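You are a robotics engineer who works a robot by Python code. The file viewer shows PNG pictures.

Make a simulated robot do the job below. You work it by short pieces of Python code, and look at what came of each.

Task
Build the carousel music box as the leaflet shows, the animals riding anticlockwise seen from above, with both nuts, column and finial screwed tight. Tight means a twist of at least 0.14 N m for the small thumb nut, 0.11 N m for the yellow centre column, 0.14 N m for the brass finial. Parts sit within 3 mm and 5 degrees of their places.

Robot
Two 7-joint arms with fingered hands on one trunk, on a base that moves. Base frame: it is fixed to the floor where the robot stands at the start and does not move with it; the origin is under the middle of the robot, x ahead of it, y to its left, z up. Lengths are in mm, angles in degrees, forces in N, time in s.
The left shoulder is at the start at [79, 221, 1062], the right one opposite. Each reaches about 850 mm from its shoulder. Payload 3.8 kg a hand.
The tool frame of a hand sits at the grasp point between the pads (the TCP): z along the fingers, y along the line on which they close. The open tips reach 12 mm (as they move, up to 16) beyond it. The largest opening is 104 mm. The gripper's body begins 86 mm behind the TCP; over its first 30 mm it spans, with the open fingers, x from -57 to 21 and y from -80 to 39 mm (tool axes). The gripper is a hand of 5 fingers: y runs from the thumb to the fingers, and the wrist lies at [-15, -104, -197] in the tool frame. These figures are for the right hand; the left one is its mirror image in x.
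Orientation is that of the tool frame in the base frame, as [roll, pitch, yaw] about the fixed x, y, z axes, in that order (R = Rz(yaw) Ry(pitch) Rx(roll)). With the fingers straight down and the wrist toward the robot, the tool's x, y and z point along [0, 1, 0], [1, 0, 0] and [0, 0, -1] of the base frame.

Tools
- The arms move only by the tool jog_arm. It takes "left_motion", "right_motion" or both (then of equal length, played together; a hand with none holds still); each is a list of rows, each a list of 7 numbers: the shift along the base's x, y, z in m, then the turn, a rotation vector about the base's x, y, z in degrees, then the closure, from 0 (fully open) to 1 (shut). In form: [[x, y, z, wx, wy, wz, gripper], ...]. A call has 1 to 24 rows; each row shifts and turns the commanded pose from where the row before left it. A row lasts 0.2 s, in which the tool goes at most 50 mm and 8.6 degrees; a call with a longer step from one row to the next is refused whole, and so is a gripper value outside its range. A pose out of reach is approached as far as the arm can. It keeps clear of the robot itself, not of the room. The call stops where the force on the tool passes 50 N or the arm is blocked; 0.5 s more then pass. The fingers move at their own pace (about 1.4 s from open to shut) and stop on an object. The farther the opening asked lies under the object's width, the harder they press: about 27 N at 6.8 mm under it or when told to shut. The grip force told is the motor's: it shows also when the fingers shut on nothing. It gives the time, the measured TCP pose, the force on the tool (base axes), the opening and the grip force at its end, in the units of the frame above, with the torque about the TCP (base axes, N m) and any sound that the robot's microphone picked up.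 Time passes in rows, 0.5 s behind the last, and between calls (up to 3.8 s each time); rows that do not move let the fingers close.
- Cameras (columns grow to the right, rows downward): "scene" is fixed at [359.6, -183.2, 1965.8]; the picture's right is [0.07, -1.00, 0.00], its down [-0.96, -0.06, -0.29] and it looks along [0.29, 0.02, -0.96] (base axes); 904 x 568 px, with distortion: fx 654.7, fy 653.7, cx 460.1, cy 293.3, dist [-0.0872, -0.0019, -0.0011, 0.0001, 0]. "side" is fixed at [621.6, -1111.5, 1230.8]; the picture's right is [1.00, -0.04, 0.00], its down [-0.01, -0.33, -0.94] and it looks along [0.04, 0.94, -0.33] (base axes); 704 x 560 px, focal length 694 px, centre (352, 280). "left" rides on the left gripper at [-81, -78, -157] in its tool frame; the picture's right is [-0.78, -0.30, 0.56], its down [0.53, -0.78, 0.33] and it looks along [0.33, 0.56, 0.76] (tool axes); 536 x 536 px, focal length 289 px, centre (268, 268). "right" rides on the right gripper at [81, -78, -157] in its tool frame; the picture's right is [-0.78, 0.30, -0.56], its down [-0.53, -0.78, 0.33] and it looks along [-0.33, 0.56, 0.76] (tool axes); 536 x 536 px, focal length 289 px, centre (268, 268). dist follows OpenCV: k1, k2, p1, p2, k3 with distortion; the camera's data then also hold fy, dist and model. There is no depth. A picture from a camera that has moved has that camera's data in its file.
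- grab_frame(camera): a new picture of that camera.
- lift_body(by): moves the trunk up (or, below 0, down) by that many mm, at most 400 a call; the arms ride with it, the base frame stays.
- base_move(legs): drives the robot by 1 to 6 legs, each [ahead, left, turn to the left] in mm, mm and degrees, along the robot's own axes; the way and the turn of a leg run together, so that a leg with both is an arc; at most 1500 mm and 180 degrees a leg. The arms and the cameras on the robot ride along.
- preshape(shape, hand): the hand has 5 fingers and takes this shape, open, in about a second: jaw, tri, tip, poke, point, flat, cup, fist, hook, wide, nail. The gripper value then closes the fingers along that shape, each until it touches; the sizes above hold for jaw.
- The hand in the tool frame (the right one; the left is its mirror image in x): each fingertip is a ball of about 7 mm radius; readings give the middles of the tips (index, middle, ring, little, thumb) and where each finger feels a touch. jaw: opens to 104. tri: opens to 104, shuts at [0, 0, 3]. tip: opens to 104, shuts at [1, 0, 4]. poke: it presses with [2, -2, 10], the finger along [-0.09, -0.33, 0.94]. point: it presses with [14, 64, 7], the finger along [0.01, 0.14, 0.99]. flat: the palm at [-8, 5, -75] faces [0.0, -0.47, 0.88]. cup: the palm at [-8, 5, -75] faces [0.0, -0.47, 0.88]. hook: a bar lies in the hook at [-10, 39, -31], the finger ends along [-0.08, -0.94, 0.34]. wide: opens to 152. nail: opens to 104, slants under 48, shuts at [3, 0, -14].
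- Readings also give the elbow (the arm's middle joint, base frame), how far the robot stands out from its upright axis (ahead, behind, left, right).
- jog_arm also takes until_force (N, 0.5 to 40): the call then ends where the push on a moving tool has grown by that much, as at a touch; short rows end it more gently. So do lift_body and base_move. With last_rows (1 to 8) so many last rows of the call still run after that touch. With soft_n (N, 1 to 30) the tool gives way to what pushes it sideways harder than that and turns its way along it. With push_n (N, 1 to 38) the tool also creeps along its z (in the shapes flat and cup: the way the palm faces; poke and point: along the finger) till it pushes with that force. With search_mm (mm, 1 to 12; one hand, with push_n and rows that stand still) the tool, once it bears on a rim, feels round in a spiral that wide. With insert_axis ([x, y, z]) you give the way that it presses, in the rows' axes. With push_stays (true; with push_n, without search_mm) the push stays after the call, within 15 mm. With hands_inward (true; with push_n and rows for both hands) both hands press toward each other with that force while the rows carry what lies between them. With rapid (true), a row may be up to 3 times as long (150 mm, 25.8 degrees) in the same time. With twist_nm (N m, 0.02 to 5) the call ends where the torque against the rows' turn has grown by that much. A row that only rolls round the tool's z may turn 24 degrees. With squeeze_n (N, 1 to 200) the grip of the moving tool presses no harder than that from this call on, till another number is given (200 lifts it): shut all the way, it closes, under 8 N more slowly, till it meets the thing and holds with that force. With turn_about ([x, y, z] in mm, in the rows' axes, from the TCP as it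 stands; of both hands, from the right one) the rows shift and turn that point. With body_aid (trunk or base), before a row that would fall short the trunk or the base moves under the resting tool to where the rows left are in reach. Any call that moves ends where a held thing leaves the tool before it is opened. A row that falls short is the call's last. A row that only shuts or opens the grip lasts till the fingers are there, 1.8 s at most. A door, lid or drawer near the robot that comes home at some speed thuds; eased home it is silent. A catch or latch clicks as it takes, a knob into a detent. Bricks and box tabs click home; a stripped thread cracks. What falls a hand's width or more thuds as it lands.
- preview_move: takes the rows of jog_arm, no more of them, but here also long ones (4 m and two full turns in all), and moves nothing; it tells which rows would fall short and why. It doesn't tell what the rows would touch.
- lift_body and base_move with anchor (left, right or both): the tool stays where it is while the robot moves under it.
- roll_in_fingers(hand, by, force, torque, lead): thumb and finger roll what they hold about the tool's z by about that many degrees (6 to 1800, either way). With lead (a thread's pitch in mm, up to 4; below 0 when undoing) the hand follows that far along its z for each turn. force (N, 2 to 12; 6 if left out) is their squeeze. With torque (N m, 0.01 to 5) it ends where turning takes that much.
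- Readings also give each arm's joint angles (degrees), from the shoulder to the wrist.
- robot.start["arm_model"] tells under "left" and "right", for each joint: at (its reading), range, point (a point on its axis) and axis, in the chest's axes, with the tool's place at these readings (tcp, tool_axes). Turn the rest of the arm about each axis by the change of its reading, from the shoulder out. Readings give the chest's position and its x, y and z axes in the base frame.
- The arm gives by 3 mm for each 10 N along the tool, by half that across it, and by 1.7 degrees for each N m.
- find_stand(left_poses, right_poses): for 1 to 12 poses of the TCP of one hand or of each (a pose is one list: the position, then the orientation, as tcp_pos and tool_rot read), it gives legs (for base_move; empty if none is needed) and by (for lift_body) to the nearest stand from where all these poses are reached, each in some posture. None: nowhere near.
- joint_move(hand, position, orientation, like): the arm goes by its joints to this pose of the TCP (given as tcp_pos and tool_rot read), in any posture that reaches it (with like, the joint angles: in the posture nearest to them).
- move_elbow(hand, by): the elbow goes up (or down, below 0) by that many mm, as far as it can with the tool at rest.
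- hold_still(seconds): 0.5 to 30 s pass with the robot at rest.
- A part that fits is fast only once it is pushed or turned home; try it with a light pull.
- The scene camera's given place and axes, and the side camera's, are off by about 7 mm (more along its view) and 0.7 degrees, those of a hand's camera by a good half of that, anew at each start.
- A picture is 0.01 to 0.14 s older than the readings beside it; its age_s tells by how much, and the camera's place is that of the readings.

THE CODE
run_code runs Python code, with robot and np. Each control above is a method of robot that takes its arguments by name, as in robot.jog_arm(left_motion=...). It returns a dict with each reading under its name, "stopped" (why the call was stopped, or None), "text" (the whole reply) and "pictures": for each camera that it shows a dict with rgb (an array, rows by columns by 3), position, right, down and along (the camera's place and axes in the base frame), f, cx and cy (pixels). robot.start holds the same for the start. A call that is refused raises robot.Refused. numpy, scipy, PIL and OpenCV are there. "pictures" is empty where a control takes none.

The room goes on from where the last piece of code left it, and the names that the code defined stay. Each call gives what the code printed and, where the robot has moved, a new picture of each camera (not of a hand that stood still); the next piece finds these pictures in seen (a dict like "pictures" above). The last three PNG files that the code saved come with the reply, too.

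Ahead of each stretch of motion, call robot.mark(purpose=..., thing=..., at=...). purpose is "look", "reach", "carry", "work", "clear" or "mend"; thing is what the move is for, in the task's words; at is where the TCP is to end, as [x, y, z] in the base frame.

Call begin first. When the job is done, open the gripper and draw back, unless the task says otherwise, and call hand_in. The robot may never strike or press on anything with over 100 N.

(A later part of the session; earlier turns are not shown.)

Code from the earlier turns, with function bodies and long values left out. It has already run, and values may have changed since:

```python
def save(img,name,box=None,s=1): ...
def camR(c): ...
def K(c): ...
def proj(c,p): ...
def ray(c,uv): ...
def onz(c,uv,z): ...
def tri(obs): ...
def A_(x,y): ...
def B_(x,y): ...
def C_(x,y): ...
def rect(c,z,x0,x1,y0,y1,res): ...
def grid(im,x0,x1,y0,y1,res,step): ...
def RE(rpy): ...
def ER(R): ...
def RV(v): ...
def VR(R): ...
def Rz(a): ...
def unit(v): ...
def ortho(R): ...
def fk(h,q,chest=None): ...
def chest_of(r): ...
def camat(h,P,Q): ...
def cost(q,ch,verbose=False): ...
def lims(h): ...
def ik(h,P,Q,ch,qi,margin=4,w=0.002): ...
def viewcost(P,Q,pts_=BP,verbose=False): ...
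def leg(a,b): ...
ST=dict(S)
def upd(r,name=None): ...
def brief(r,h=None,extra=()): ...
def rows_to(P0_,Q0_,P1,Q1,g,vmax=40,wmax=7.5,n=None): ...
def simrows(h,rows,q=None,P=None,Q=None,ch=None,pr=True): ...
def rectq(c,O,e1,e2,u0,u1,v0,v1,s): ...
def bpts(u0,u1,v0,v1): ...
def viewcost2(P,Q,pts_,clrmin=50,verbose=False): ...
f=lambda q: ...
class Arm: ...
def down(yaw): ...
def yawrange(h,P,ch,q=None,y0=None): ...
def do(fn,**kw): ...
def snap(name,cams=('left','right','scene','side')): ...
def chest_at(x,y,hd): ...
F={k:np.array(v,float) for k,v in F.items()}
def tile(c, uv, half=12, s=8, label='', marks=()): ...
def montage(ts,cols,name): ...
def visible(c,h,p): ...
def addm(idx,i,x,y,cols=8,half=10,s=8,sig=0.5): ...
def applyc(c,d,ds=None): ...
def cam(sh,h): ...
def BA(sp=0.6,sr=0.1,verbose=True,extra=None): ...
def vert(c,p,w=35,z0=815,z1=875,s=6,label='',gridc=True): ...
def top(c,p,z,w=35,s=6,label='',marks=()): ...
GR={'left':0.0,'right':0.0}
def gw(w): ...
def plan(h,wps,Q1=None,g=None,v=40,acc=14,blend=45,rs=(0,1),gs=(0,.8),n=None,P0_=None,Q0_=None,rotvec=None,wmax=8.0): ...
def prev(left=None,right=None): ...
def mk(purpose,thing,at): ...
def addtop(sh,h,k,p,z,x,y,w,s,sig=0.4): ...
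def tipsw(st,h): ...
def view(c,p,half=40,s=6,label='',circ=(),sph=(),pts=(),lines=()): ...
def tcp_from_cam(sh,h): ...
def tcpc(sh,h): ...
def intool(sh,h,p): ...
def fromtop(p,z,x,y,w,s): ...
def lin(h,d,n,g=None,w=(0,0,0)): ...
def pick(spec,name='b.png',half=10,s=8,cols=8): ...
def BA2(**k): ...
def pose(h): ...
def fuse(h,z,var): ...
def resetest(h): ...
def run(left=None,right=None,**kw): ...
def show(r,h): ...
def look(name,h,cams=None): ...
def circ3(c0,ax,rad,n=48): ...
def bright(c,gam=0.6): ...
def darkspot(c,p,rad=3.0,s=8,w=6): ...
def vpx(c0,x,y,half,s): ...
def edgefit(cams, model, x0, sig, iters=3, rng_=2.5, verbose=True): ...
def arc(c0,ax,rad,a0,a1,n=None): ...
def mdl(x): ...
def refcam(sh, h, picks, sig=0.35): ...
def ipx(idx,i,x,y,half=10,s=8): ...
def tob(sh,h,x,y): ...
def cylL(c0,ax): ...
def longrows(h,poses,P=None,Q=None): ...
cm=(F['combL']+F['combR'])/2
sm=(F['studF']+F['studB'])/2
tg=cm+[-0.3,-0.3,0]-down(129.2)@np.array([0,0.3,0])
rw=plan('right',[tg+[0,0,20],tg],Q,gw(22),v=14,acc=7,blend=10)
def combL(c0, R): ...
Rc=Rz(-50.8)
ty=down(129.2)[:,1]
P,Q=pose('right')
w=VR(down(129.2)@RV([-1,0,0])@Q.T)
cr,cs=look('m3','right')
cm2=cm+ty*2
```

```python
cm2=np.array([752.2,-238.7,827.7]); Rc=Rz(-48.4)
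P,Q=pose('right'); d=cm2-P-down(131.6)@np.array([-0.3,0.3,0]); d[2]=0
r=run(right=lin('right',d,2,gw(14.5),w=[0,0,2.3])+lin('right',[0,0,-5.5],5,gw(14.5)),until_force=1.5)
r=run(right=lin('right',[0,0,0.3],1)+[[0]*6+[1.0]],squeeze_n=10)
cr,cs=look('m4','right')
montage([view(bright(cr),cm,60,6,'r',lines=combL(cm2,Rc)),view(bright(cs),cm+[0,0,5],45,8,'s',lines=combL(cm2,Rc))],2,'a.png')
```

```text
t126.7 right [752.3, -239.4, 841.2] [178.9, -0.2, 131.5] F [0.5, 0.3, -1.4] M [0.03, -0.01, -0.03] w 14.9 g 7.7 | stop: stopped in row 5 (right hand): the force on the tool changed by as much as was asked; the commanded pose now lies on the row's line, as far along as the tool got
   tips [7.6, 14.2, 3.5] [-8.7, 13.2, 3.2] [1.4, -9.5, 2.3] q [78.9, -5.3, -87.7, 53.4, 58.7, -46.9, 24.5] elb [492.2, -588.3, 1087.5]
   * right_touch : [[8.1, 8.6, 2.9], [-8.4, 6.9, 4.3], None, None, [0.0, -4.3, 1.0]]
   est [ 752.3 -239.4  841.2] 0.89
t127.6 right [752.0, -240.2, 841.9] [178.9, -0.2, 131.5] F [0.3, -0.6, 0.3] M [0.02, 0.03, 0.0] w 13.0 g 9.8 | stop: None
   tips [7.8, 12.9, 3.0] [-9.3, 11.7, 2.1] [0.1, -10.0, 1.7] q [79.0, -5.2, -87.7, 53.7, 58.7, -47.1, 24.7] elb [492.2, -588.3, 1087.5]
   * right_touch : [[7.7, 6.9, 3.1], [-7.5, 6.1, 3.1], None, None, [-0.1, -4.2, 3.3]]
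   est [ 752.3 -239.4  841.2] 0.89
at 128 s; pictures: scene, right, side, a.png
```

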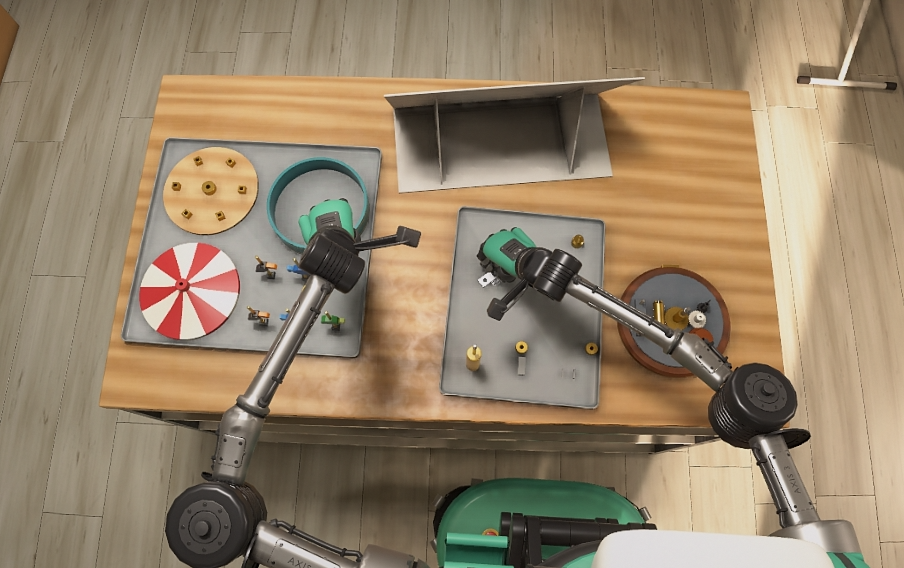

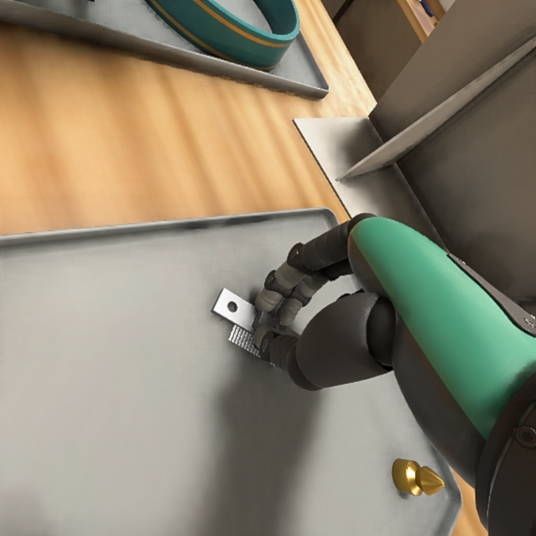

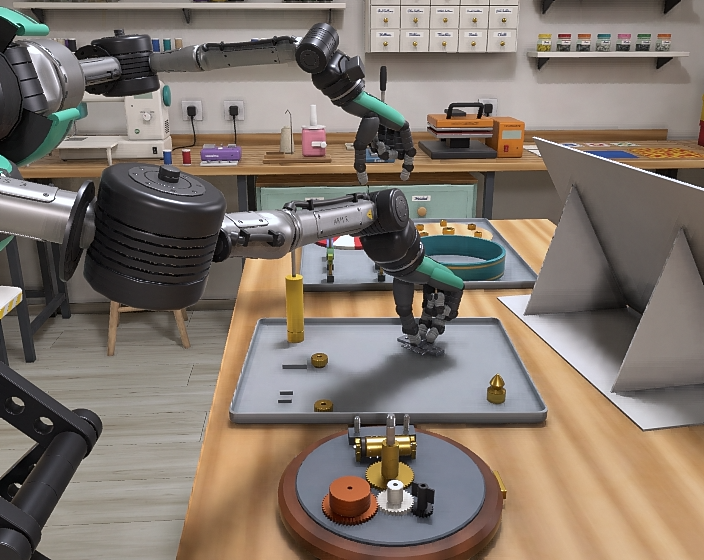

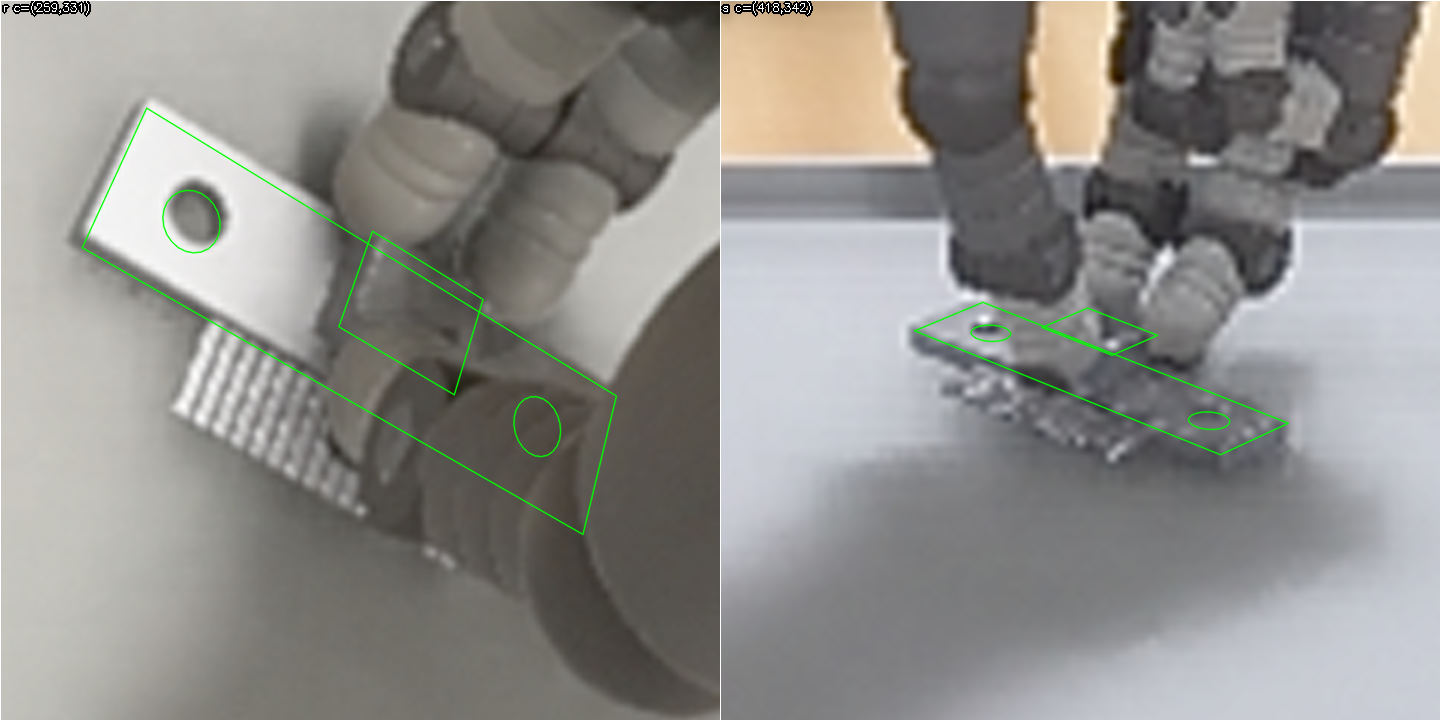

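```python
mk('carry','comb',[*sm[:2],870])
r=run(right=lin('right',[0,0,3],1)+lin('right',[0,0,12],2))
cr,cs=look('m5','right')
def combM(x):
    R=Rz(x[3])@RV([x[4],x[5],0]); W=lambda p: x[:3]+np.array(p,float)@R.T
    def seg(a,b,n=10): return W(np.linspace(a,b,n))
    a=np.linspace(0,2*np.pi,20); hole=lambda s_: W(np.stack([s_*25+3.5*np.cos(a),3.5*np.sin(a),0*a],1))
    return W,seg,hole
def mdl(x):
    W,seg,hole=combM(x)
    return [(0,hole(-1)),(0,seg((-34,9,0),(-16,9,0))),(0,seg((-34,-9,0),(-19,-9,0))),(0,seg((-35,-8,0),(-35,8,0))),(1,seg((-34,-9,-4),(-20,-9,-4))),(1,seg((20,-9,-4),(34,-9,-4))),(1,seg((35,-8,-4),(35,8,-4),6))]
x0=np.r_[cm2+[0.4,0.3,15],-48.4,0,0]
x=edgefit([cr,cs],mdl,x0,[1.5,1.5,1,2,4,4]); R=Rz(x[3])@RV([x[4],x[5],0])
montage([view(bright(cr),x[:3],60,6,'r',lines=combL(x[:3],R)),view(bright(cs),x[:3]+[0,0,5],45,8,'s',lines=combL(x[:3],R))],2,'a.png')
```

```text
t128.6 right [750.5, -238.5, 856.0] [178.9, -0.2, 131.4] F [-0.2, 0.3, -0.6] M [-0.02, -0.03, 0.01] w 12.5 g 9.8 | stop: None
   tips [7.8, 12.9, 3.0] [-9.2, 11.6, 4.3] [0.1, -10.0, 1.7] q [80.1, -4.7, -86.8, 55.2, 58.9, -48.7, 25.1] elb [493.1, -588.6, 1089.7]
   * right_touch : [[8.0, 7.6, 2.9], [-6.9, 7.2, 3.4], None, None, [0.5, -5.4, 2.6]]
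   est [ 751.52 -238.86  855.97] 0.53
fit [ 752.25 -237.83  842.28  -48.61   -1.04    0.42] +- [0.25 0.23 0.24 0.62 0.77 0.53] med res 0.11483989096033811
at 129 s; pictures: scene, right, side, a.png
```

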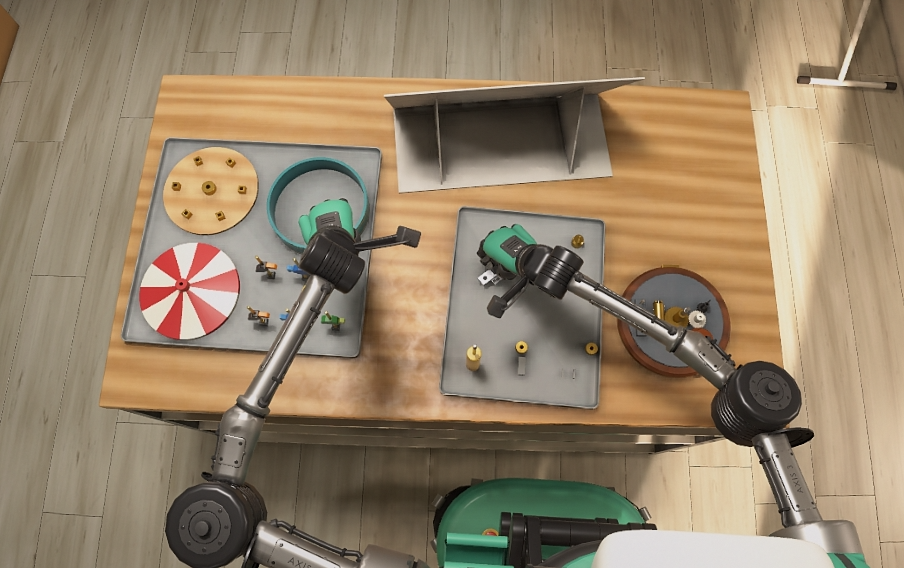

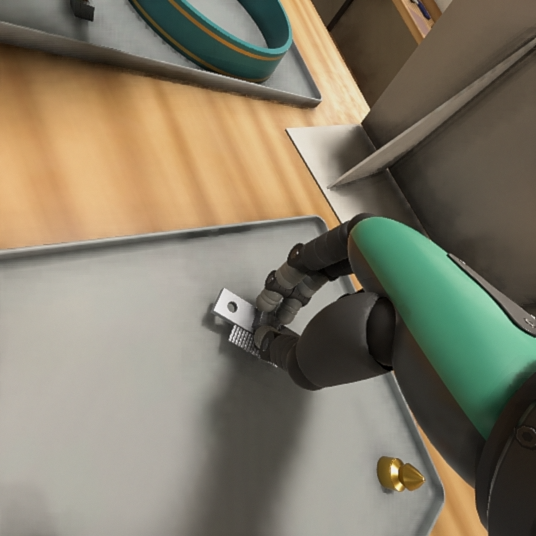

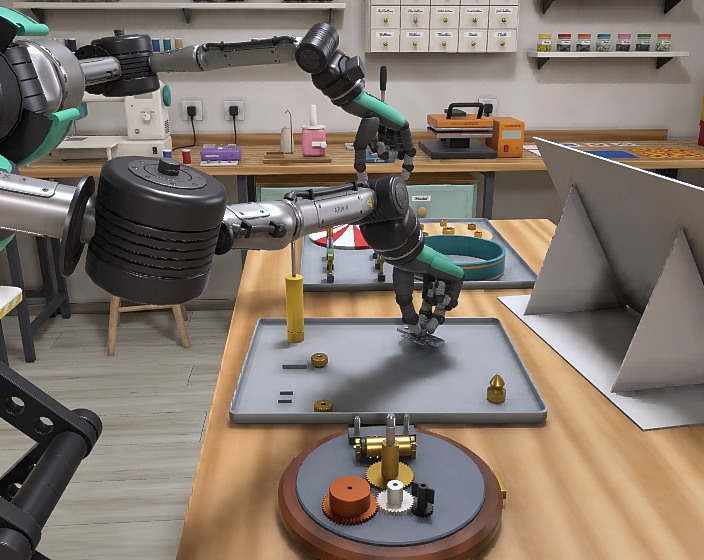

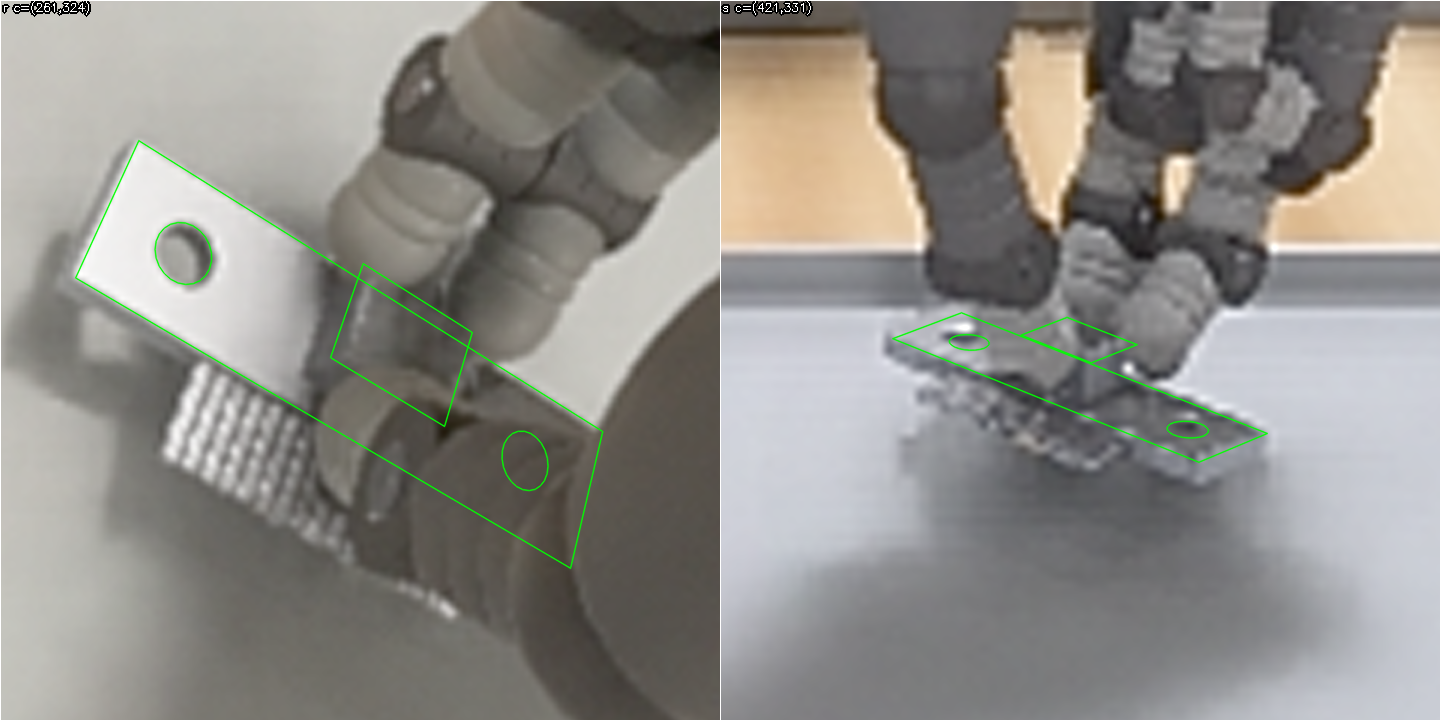

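```python
P,Q=tcpc('m5','right'); cpl=Q.T@(x[:3]-P); cRl=Q.T@R; print(cpl)
Qt=Rz(2.0)@cRl.T; tg=np.array([*sm[:2],882.])-Qt@cpl; print(tg,ER(Qt))
P,_=pose('right')
rw=plan('right',[P+[0,0,55],tg+[0,0,30],tg],Qt,v=28,acc=8,blend=30,rs=(.05,.9),wmax=6)
if prev(right=rw): r=run(right=rw)
cr,cs=look('m6','right'); P,Q=tcpc('m6','right'); c0=P+Q@cpl; R=Q@cRl; print(c0,ER(R))
montage([view(bright(cr,.8),c0-[0,0,10],72,5,'r',lines=combL(c0,R),pts=[F['studF'],F['studB'],F['shaft']]),view(bright(cs,.8),c0,45,8,'s',lines=combL(c0,R),pts=[F['studF'],F['studB']])],2,'a.png')
```

```text
[ 0.12  1.27 13.56]
[ 677.54 -502.51  895.5 ] [ 177.85    0.14 -177.92]
every row is in reach
t132.1 right [679.2, -501.5, 897.0] [178.2, 0.1, -177.8] F [0.5, -0.4, -1.1] M [0.0, 0.01, 0.02] w 12.5 g 9.7 | stop: None
   tips [7.8, 12.9, 3.0] [-9.2, 11.6, 4.3] [0.1, -10.0, 1.7] q [74.2, 41.4, -72.3, 87.5, 104.2, -67.0, -55.0] elb [437.9, -813.6, 1091.3]
   * right_touch : [[8.0, 5.8, 3.2], [-8.0, 7.2, 4.3], None, None, [0.1, -4.2, 2.5]]
   est [ 678.79 -501.75  896.63] 0.78
[ 678.68 -500.74  882.96] [-0.29  0.11  2.05]
at 132 s; pictures: scene, right, side, a.png
```

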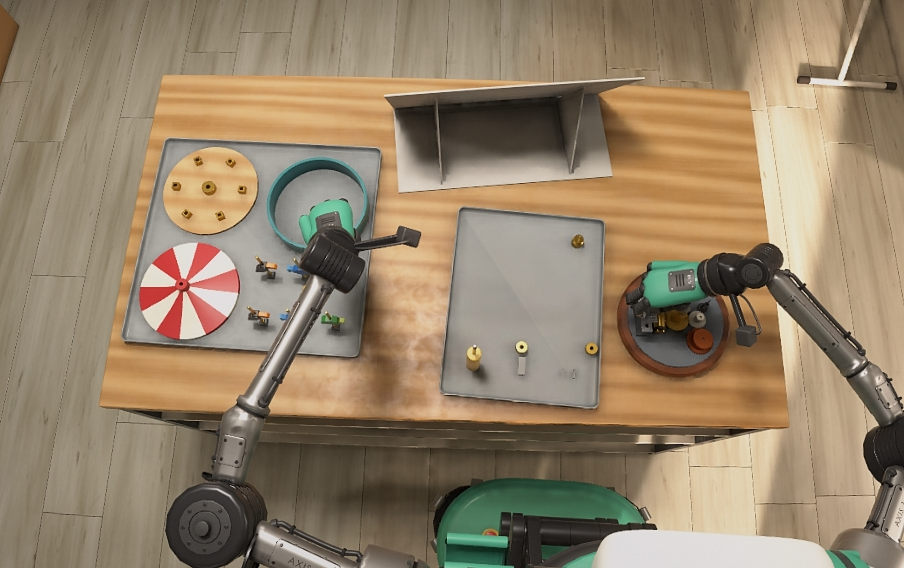

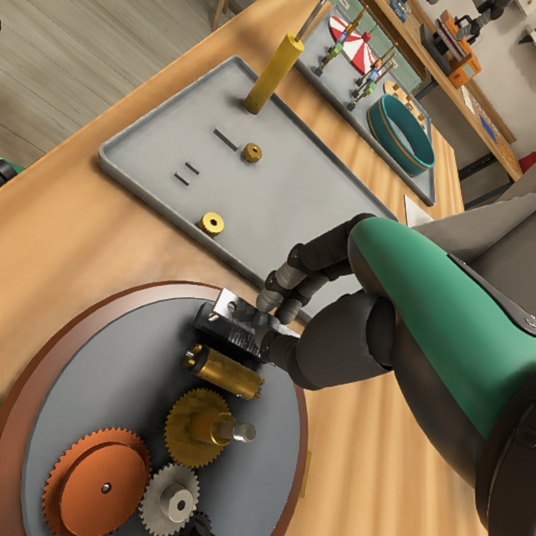

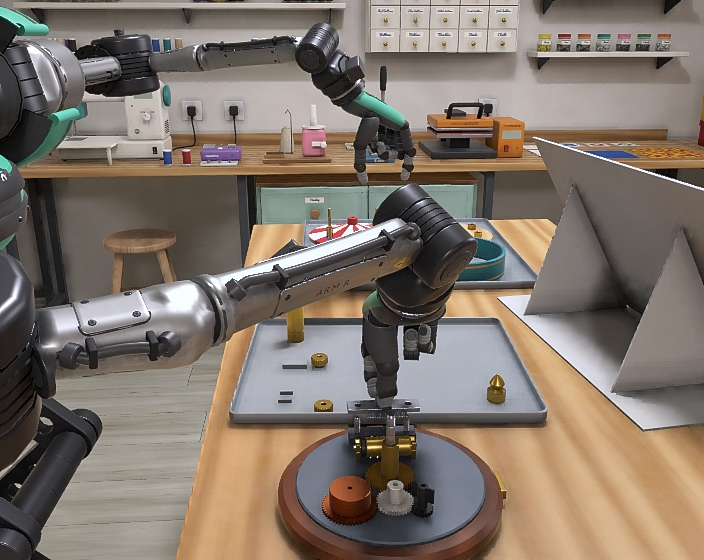

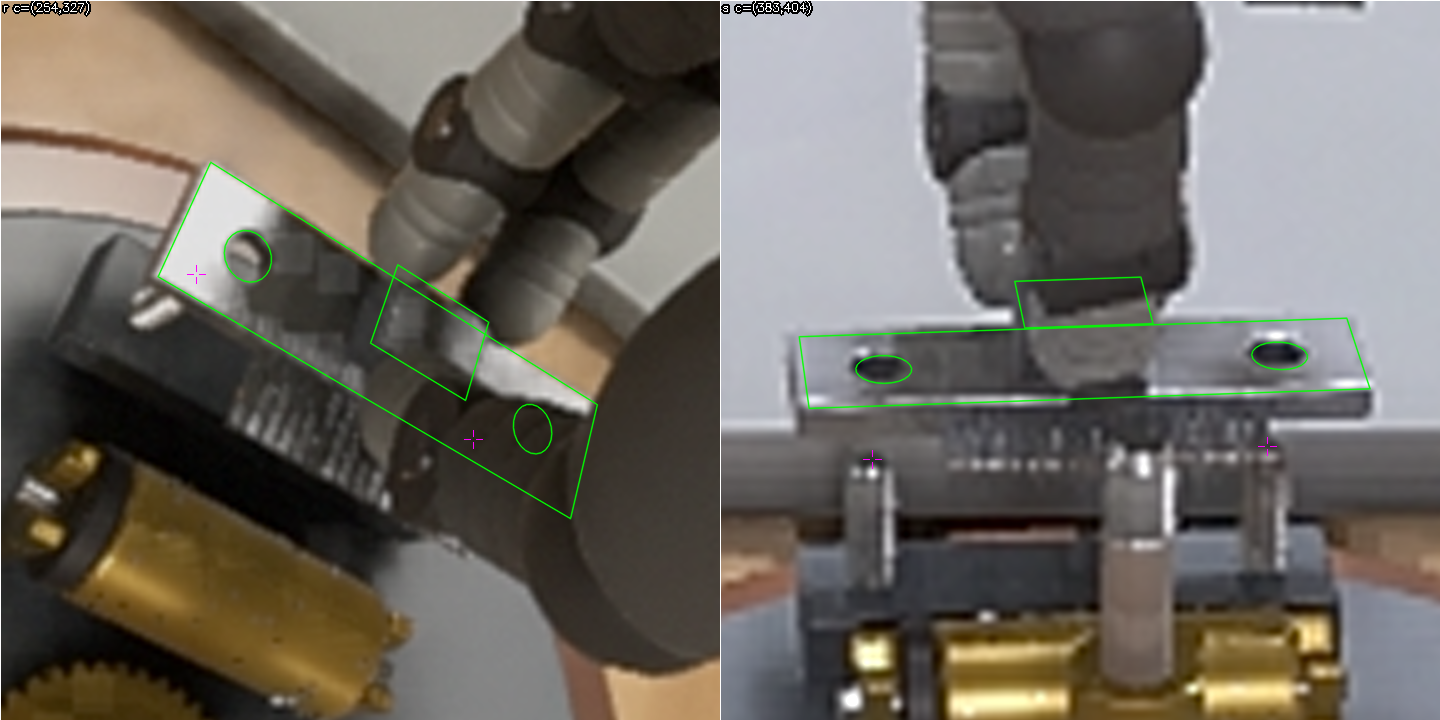

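```python
F['barT']=F['pinC']+[0,0,2.3]; F['studBb']=F['studB']-[0,0,17.5]
IDX=pick([('m6','right',['shaft','whiteT','barT','nut2','nut1','studBb'])],half=12,s=10,cols=6)
```

```text
at 132 s; pictures: b.png
```

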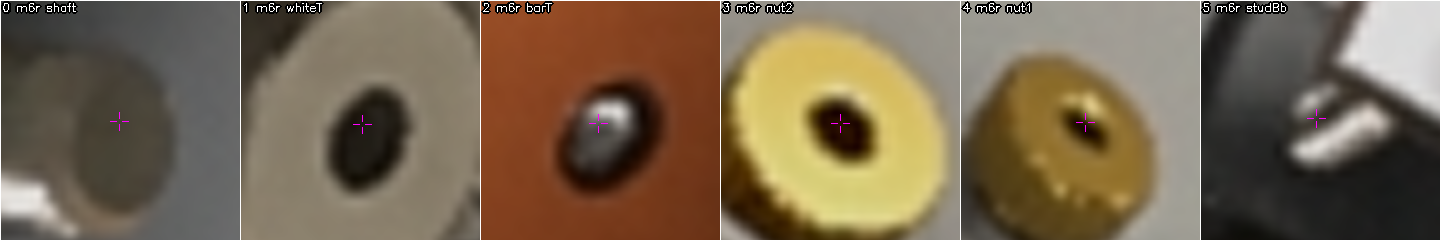

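```python
cr=refcam('m6','right',[(F[IDX[i][2]],ipx(IDX,i,*xy,12,10)) for i,xy in {0:(124,152),1:(369,140),2:(610,136),3:(843,128),4:(1087,127)}.items()])
P,Q=tcpc('m6','right'); c0=P+Q@cpl; R=Q@cRl; print(c0,ER(R),sm)
hB=tri([(cr,vpx((254,327),247,256,72,5)),(cs,vpx((383,404),880,365,45,8))]); print(hB,F['studB'])
```

```text
refcam shift [-0.84  0.83  0.23 -0.08  0.   -0.02] res [ 0.2 -1.1 -0.   0.1 -0.4  0.6  0.2  0.4  0.2  0.1]
[ 677.86 -500.18  883.07] [-0.37  0.11  2.03] [ 677.39 -500.73  870.08]
(array([ 653.08, -501.05,  883.11]), [array([0.4, 0.1]), array([-0.2,  0.1])]) [ 652.32 -501.62  870.21]
at 132 s; pictures: none, as the robot has not moved
```

```python
rw=lin('right',[-0.85,-0.55,-3],1)+lin('right',[0,0,-27],9)
r=run(right=rw,until_force=2.5)
cr,cs=look('m7','right'); P,Q=tcpc('m7','right'); c0=P+Q@cpl; R=Q@cRl; print(c0,ER(R))
c1_=np.array([*sm[:2],857.])
montage([view(bright(cr,.8),c0,72,5,'r',lines=combL(c1_,Rz(2)),pts=[F['studF'],F['studB'],F['shaft']]),view(bright(cs,.8),c0,45,8,'s',lines=combL(c1_,Rz(2)),pts=[F['studF'],F['studB']])],2,'a.png')
```

```text
t134.2 right [678.3, -503.6, 879.3] [178.2, 0.1, -177.8] F [0.0, 1.0, 0.3] M [0.03, 0.02, 0.03] w 9.3 g 9.9 | stop: stopped in row 8 (right hand): the force on the tool changed by as much as was asked; the commanded pose now lies on the row's line, as far along as the tool got
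   tips [7.5, 8.1, 1.9] [-8.5, 8.5, 3.3] [1.3, -1.9, 0.0] q [72.3, 41.3, -72.4, 86.9, 103.4, -65.8, -56.4] elb [436.3, -812.4, 1081.8]
   * right_touch : [None, [-4.7, 5.1, 8.3], None, None, None]
   est [ 678.3 -503.6  879.3] 0.89
[ 677.46 -501.85  865.59] [-0.37  0.06  2.06]
at 134 s; pictures: scene, right, side, a.png
```

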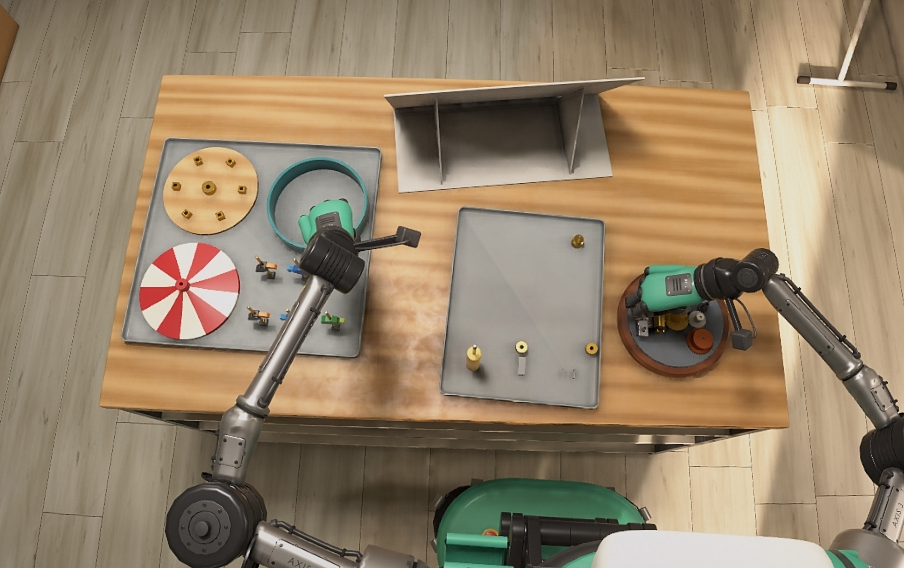

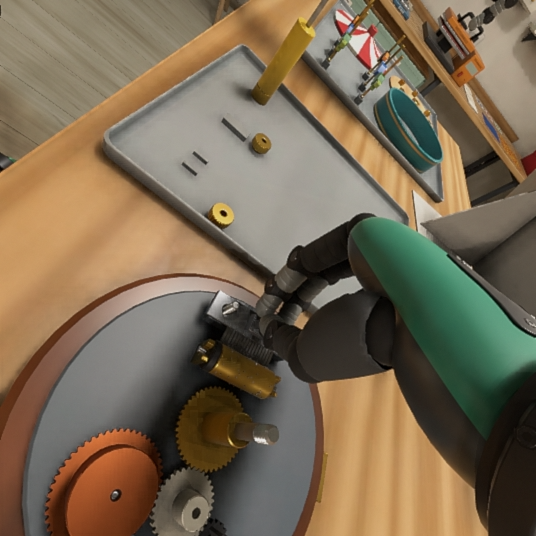

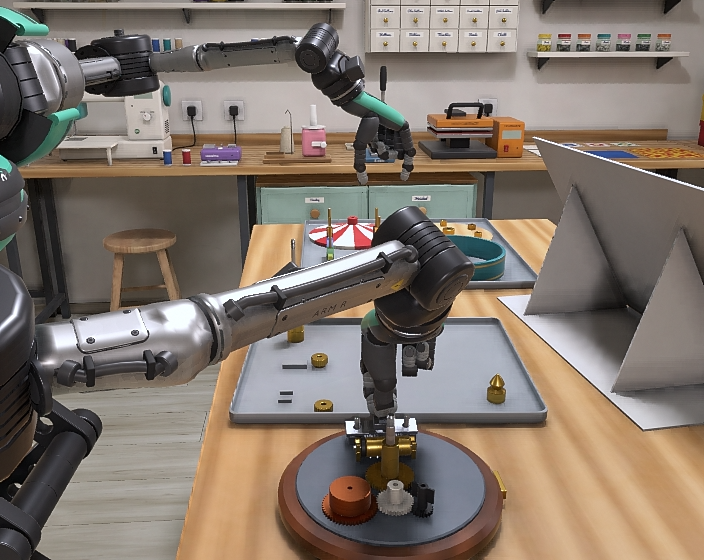

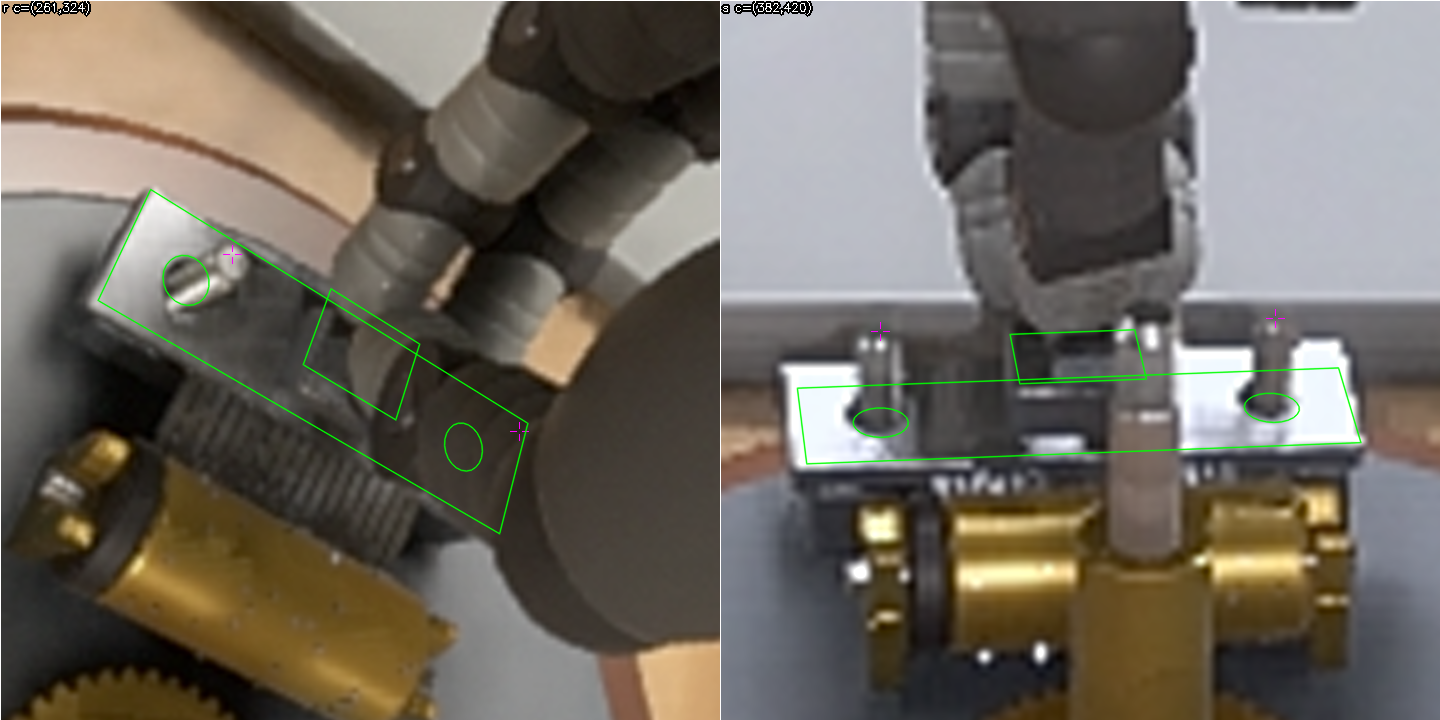

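```python
r=run(right=[[0]*6+[gw(22)]])
cr,cs=look('m8','right')
montage([view(bright(cr,.8),c1_,72,5,'r',lines=combL(c1_,Rz(2)),pts=[F['studF'],F['studB'],F['shaft']]),view(bright(cs,.8),c1_,45,8,'s',lines=combL(c1_,Rz(2)),pts=[F['studF'],F['studB']])],2,'a.png')
```

```text
t139.4 right [677.5, -504.9, 879.1] [178.2, 0.1, -177.8] F [-0.5, 0.7, -0.8] M [-0.02, 0.0, 0.0] w 21.2 g 0.0 | stop: None
   tips [8.4, 17.7, 3.0] [-7.8, 17.6, 4.0] [0.5, -19.0, 2.5] q [72.2, 41.4, -72.4, 87.1, 103.4, -65.8, -56.4] elb [436.3, -812.4, 1081.8]
   * right_mean force : [-0.06, 0.55, 0.44]
   est [ 677.63 -503.54  879.1 ] 0.63
at 139 s; pictures: scene, right, side, a.png
```

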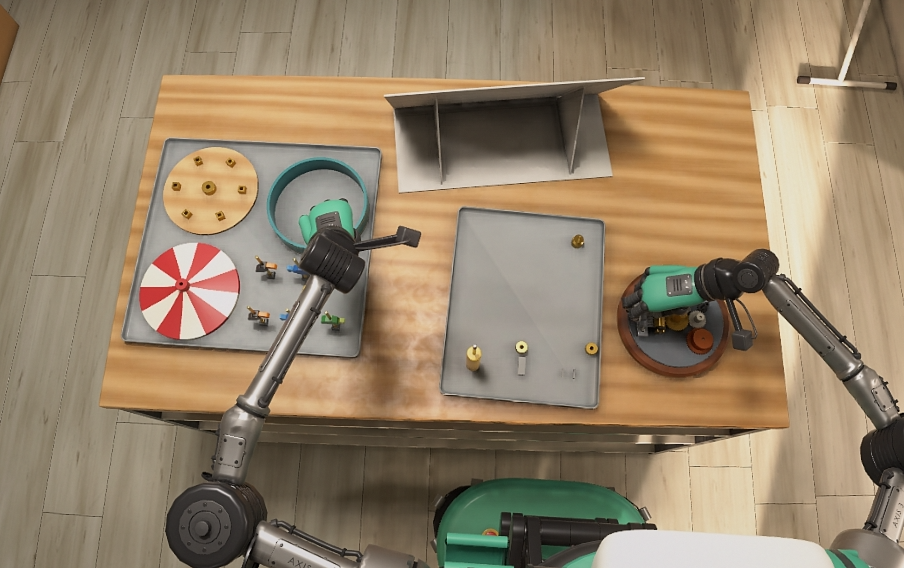

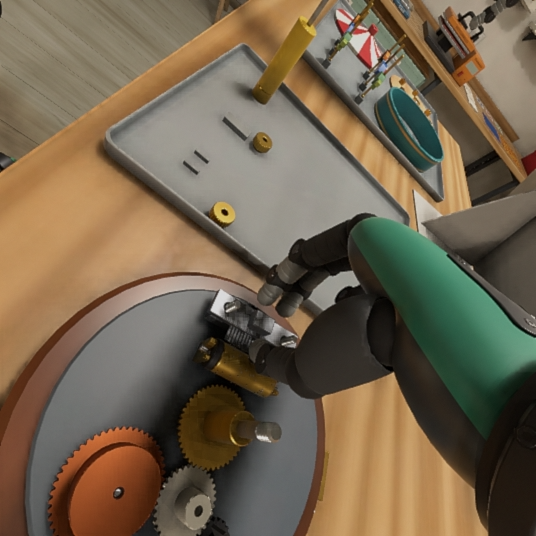

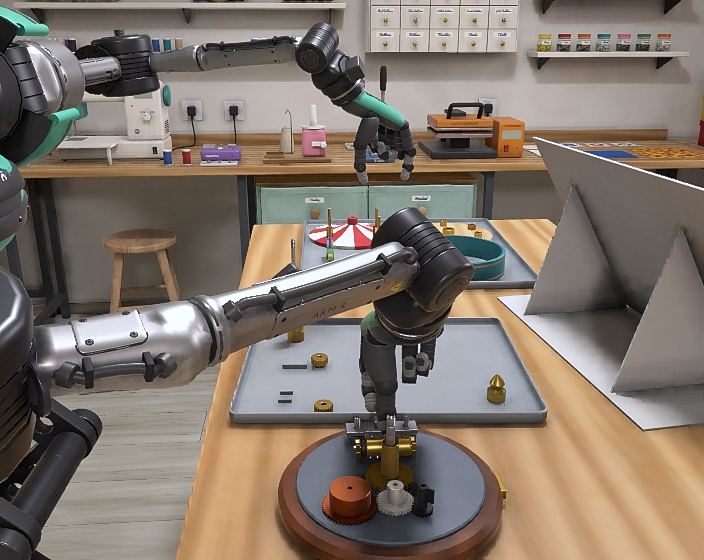

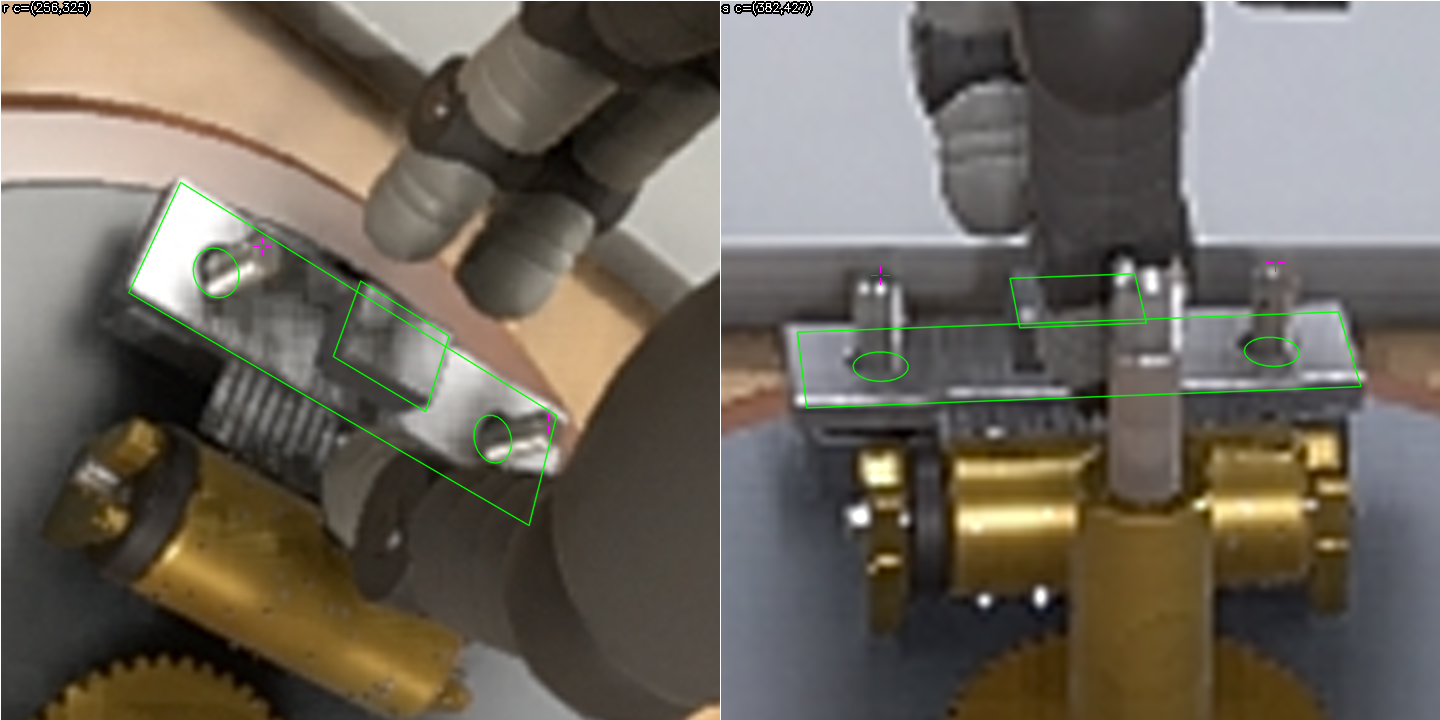

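```python
P,Q=pose('right'); tg=np.array([*F['nut2'][:2],868.])
mk('reach','thumb nut',[*tg[:2],836])
rw=plan('right',[P+[0,0,60],tg+[0,0,50]],down(92),gw(60),v=40,acc=12,blend=30,rs=(.2,1),gs=(.3,1))
if prev(right=rw): r=run(right=rw)
r=do('preshape',shape='tip',hand='right'); GR['right']=0.
r=run(right=plan('right',[tg],down(92),gw(34),v=20,acc=10,n=5))
cr,cs=look('n0','right'); tw=tipsw(ST,'right')
nh=darkspot(cr,F['nut2'],3.0); print(nh,F['nut2'])
montage([top(cr,F['nut2'],837.1,30,8,'nut2',[(nh,11)]),view(cs,F['nut2']+[0,0,15],40,6,'s',circ=[(F['nut2'],11)],sph=[(t,7) for t in tw]),view(cam('m8','side'),F['nut1']-[0,0,6],20,12,'s',circ=[(F['nut1'],11),(F['nut1']-[0,0,14],11)])],3,'a.png')
```

```text
every row is in reach
t143.2 right [619.9, -414.7, 918.4] [179.7, 0.3, 92.2] F [-0.4, 0.3, -0.4] M [0.0, 0.05, -0.03] w 59.4 g 0.1 | stop: None
   tips [9.2, 37.0, 4.0] [-8.9, 36.7, 3.4] [0.0, -38.4, 2.7] q [75.3, 28.5, -80.7, 118.6, 35.7, -93.4, 81.4] elb [470.8, -757.2, 1080.4]
   est [ 619.43 -414.82  918.3 ] 0.77
t145.6 right [616.9, -414.2, 868.1] [-179.8, -0.1, 92.2] F [1.2, 0.5, 0.2] M [-0.02, 0.0, 0.01] w 37.9 g 4.6 | stop: None
   tips [0.3, 24.4, 3.8] [-8.9, -4.3, -47.6] [0.0, -28.7, 2.8] q [71.8, 28.8, -85.1, 116.1, 30.8, -88.2, 83.0] elb [461.5, -758.2, 1061.7]
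   est [ 617.54 -414.72  868.05] 0.61
[ 617.53 -416.01  837.09] [ 618.1  -415.17  837.09]
at 146 s; pictures: scene, right, side, a.png
```

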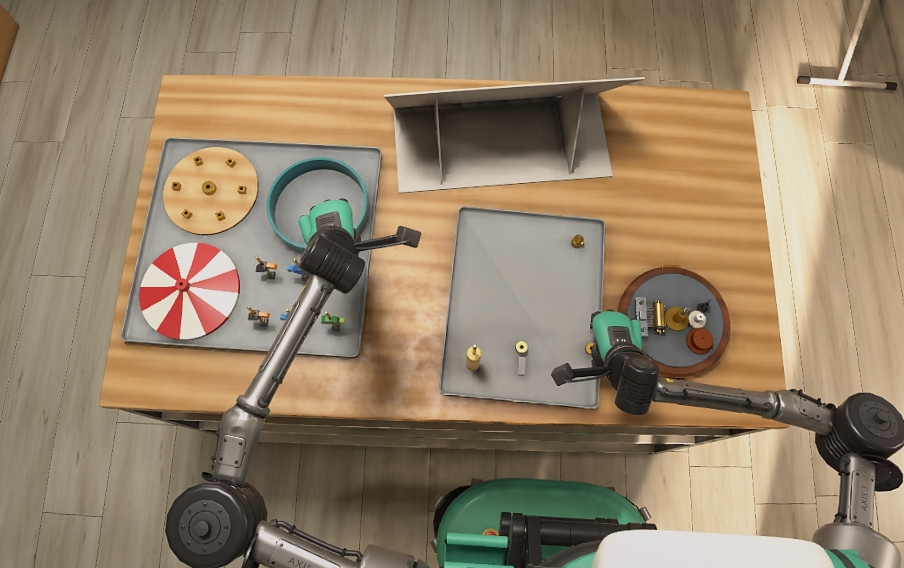

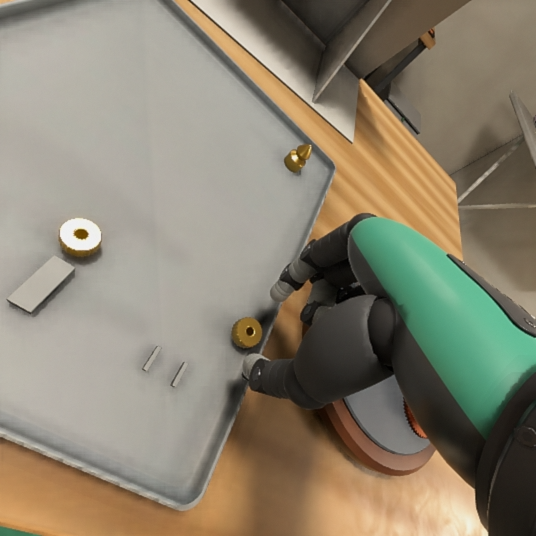

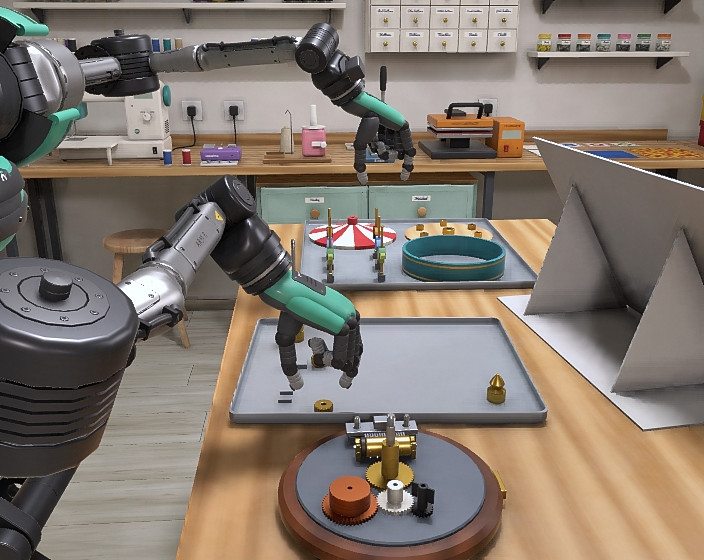

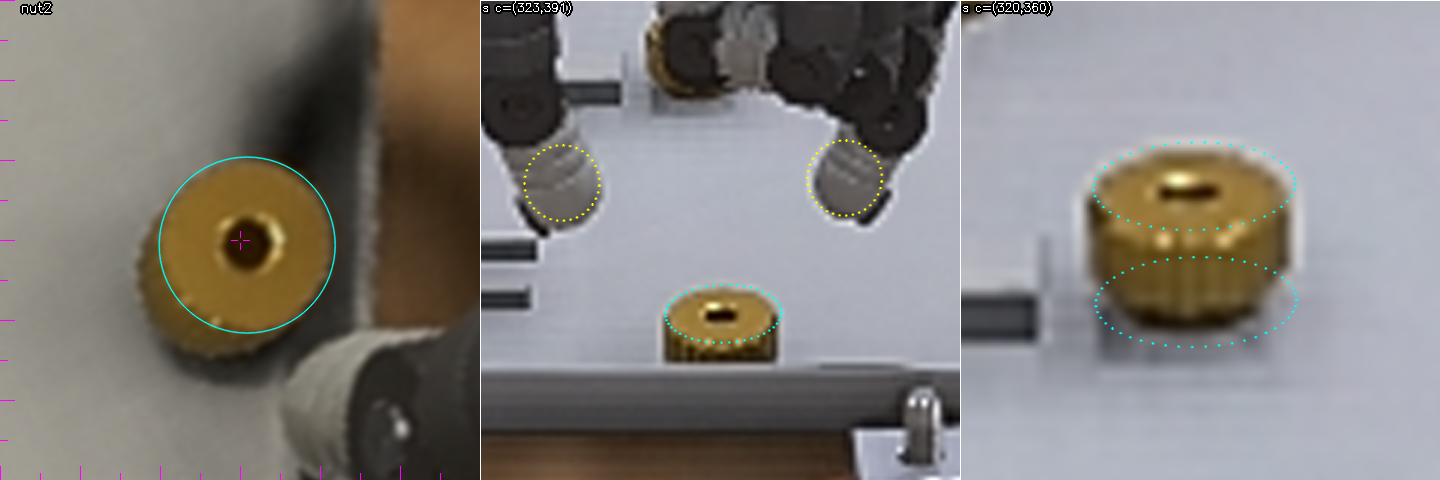

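```python
nv=np.array([617.7,-415.8,837.1]); Q=down(90); tg=nv-Q@np.array([0.2,-0.7,0]); tg[2]=836.3
rw=plan('right',[tg+[0,0,18],tg],Q,gw(30),v=14,acc=7,blend=10)
r=run(right=rw+[[0]*6+[1.0]],squeeze_n=9)
cr,cs=look('n1','right')
def nutfit(cr,cs,c0,ax=(0,0,1),R_=10.7,show_=True,sig=1.5,pts=(),arcs=None):
    # top rim and chamfered hole of a round head, seen by the hand camera (and side camera if given)
    def mdl(x):
        a=unit([x[3],x[4],1]); return [(0,arc(x[:3],a,R_,0,360,50)),(0,arc(x[:3],a,3.2,0,360,16))]
    return edgefit([cr],mdl,[*c0,ax[0],ax[1]],[sig,sig,0.01,.001,.001],rng_=2)
nh=darkspot(cr,nv,3.0); nl=intool('n1','right',nh); print(nh,nl)
montage([top(cr,nv,837.1,30,8,'nut2',[(nh,11)]),view(cs,nv,20,12,'s',circ=[(nh,11)])],2,'a.png')
```

```text
t148.1 right [617.5, -414.8, 835.9] [179.9, -0.1, 89.8] F [-0.1, 0.0, 2.1] M [0.06, -0.03, 0.01] w 14.2 g 8.3 | stop: None
   tips [1.7, 13.6, 3.8] [-9.9, -3.8, -50.9] [-0.3, -16.3, 3.1] q [69.8, 28.0, -88.3, 113.6, 26.8, -86.7, 86.8] elb [455.8, -754.2, 1050.7]
   * right_touch : [[1.7, 10.6, 6.9], None, None, None, [-0.1, -11.2, 3.2]]
   est [ 618.14 -415.65  836.18] 0.48
[ 617.46 -416.24  837.1 ] [-0.51 -0.82 -0.63]
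at 148 s; pictures: scene, right, side, a.png
```

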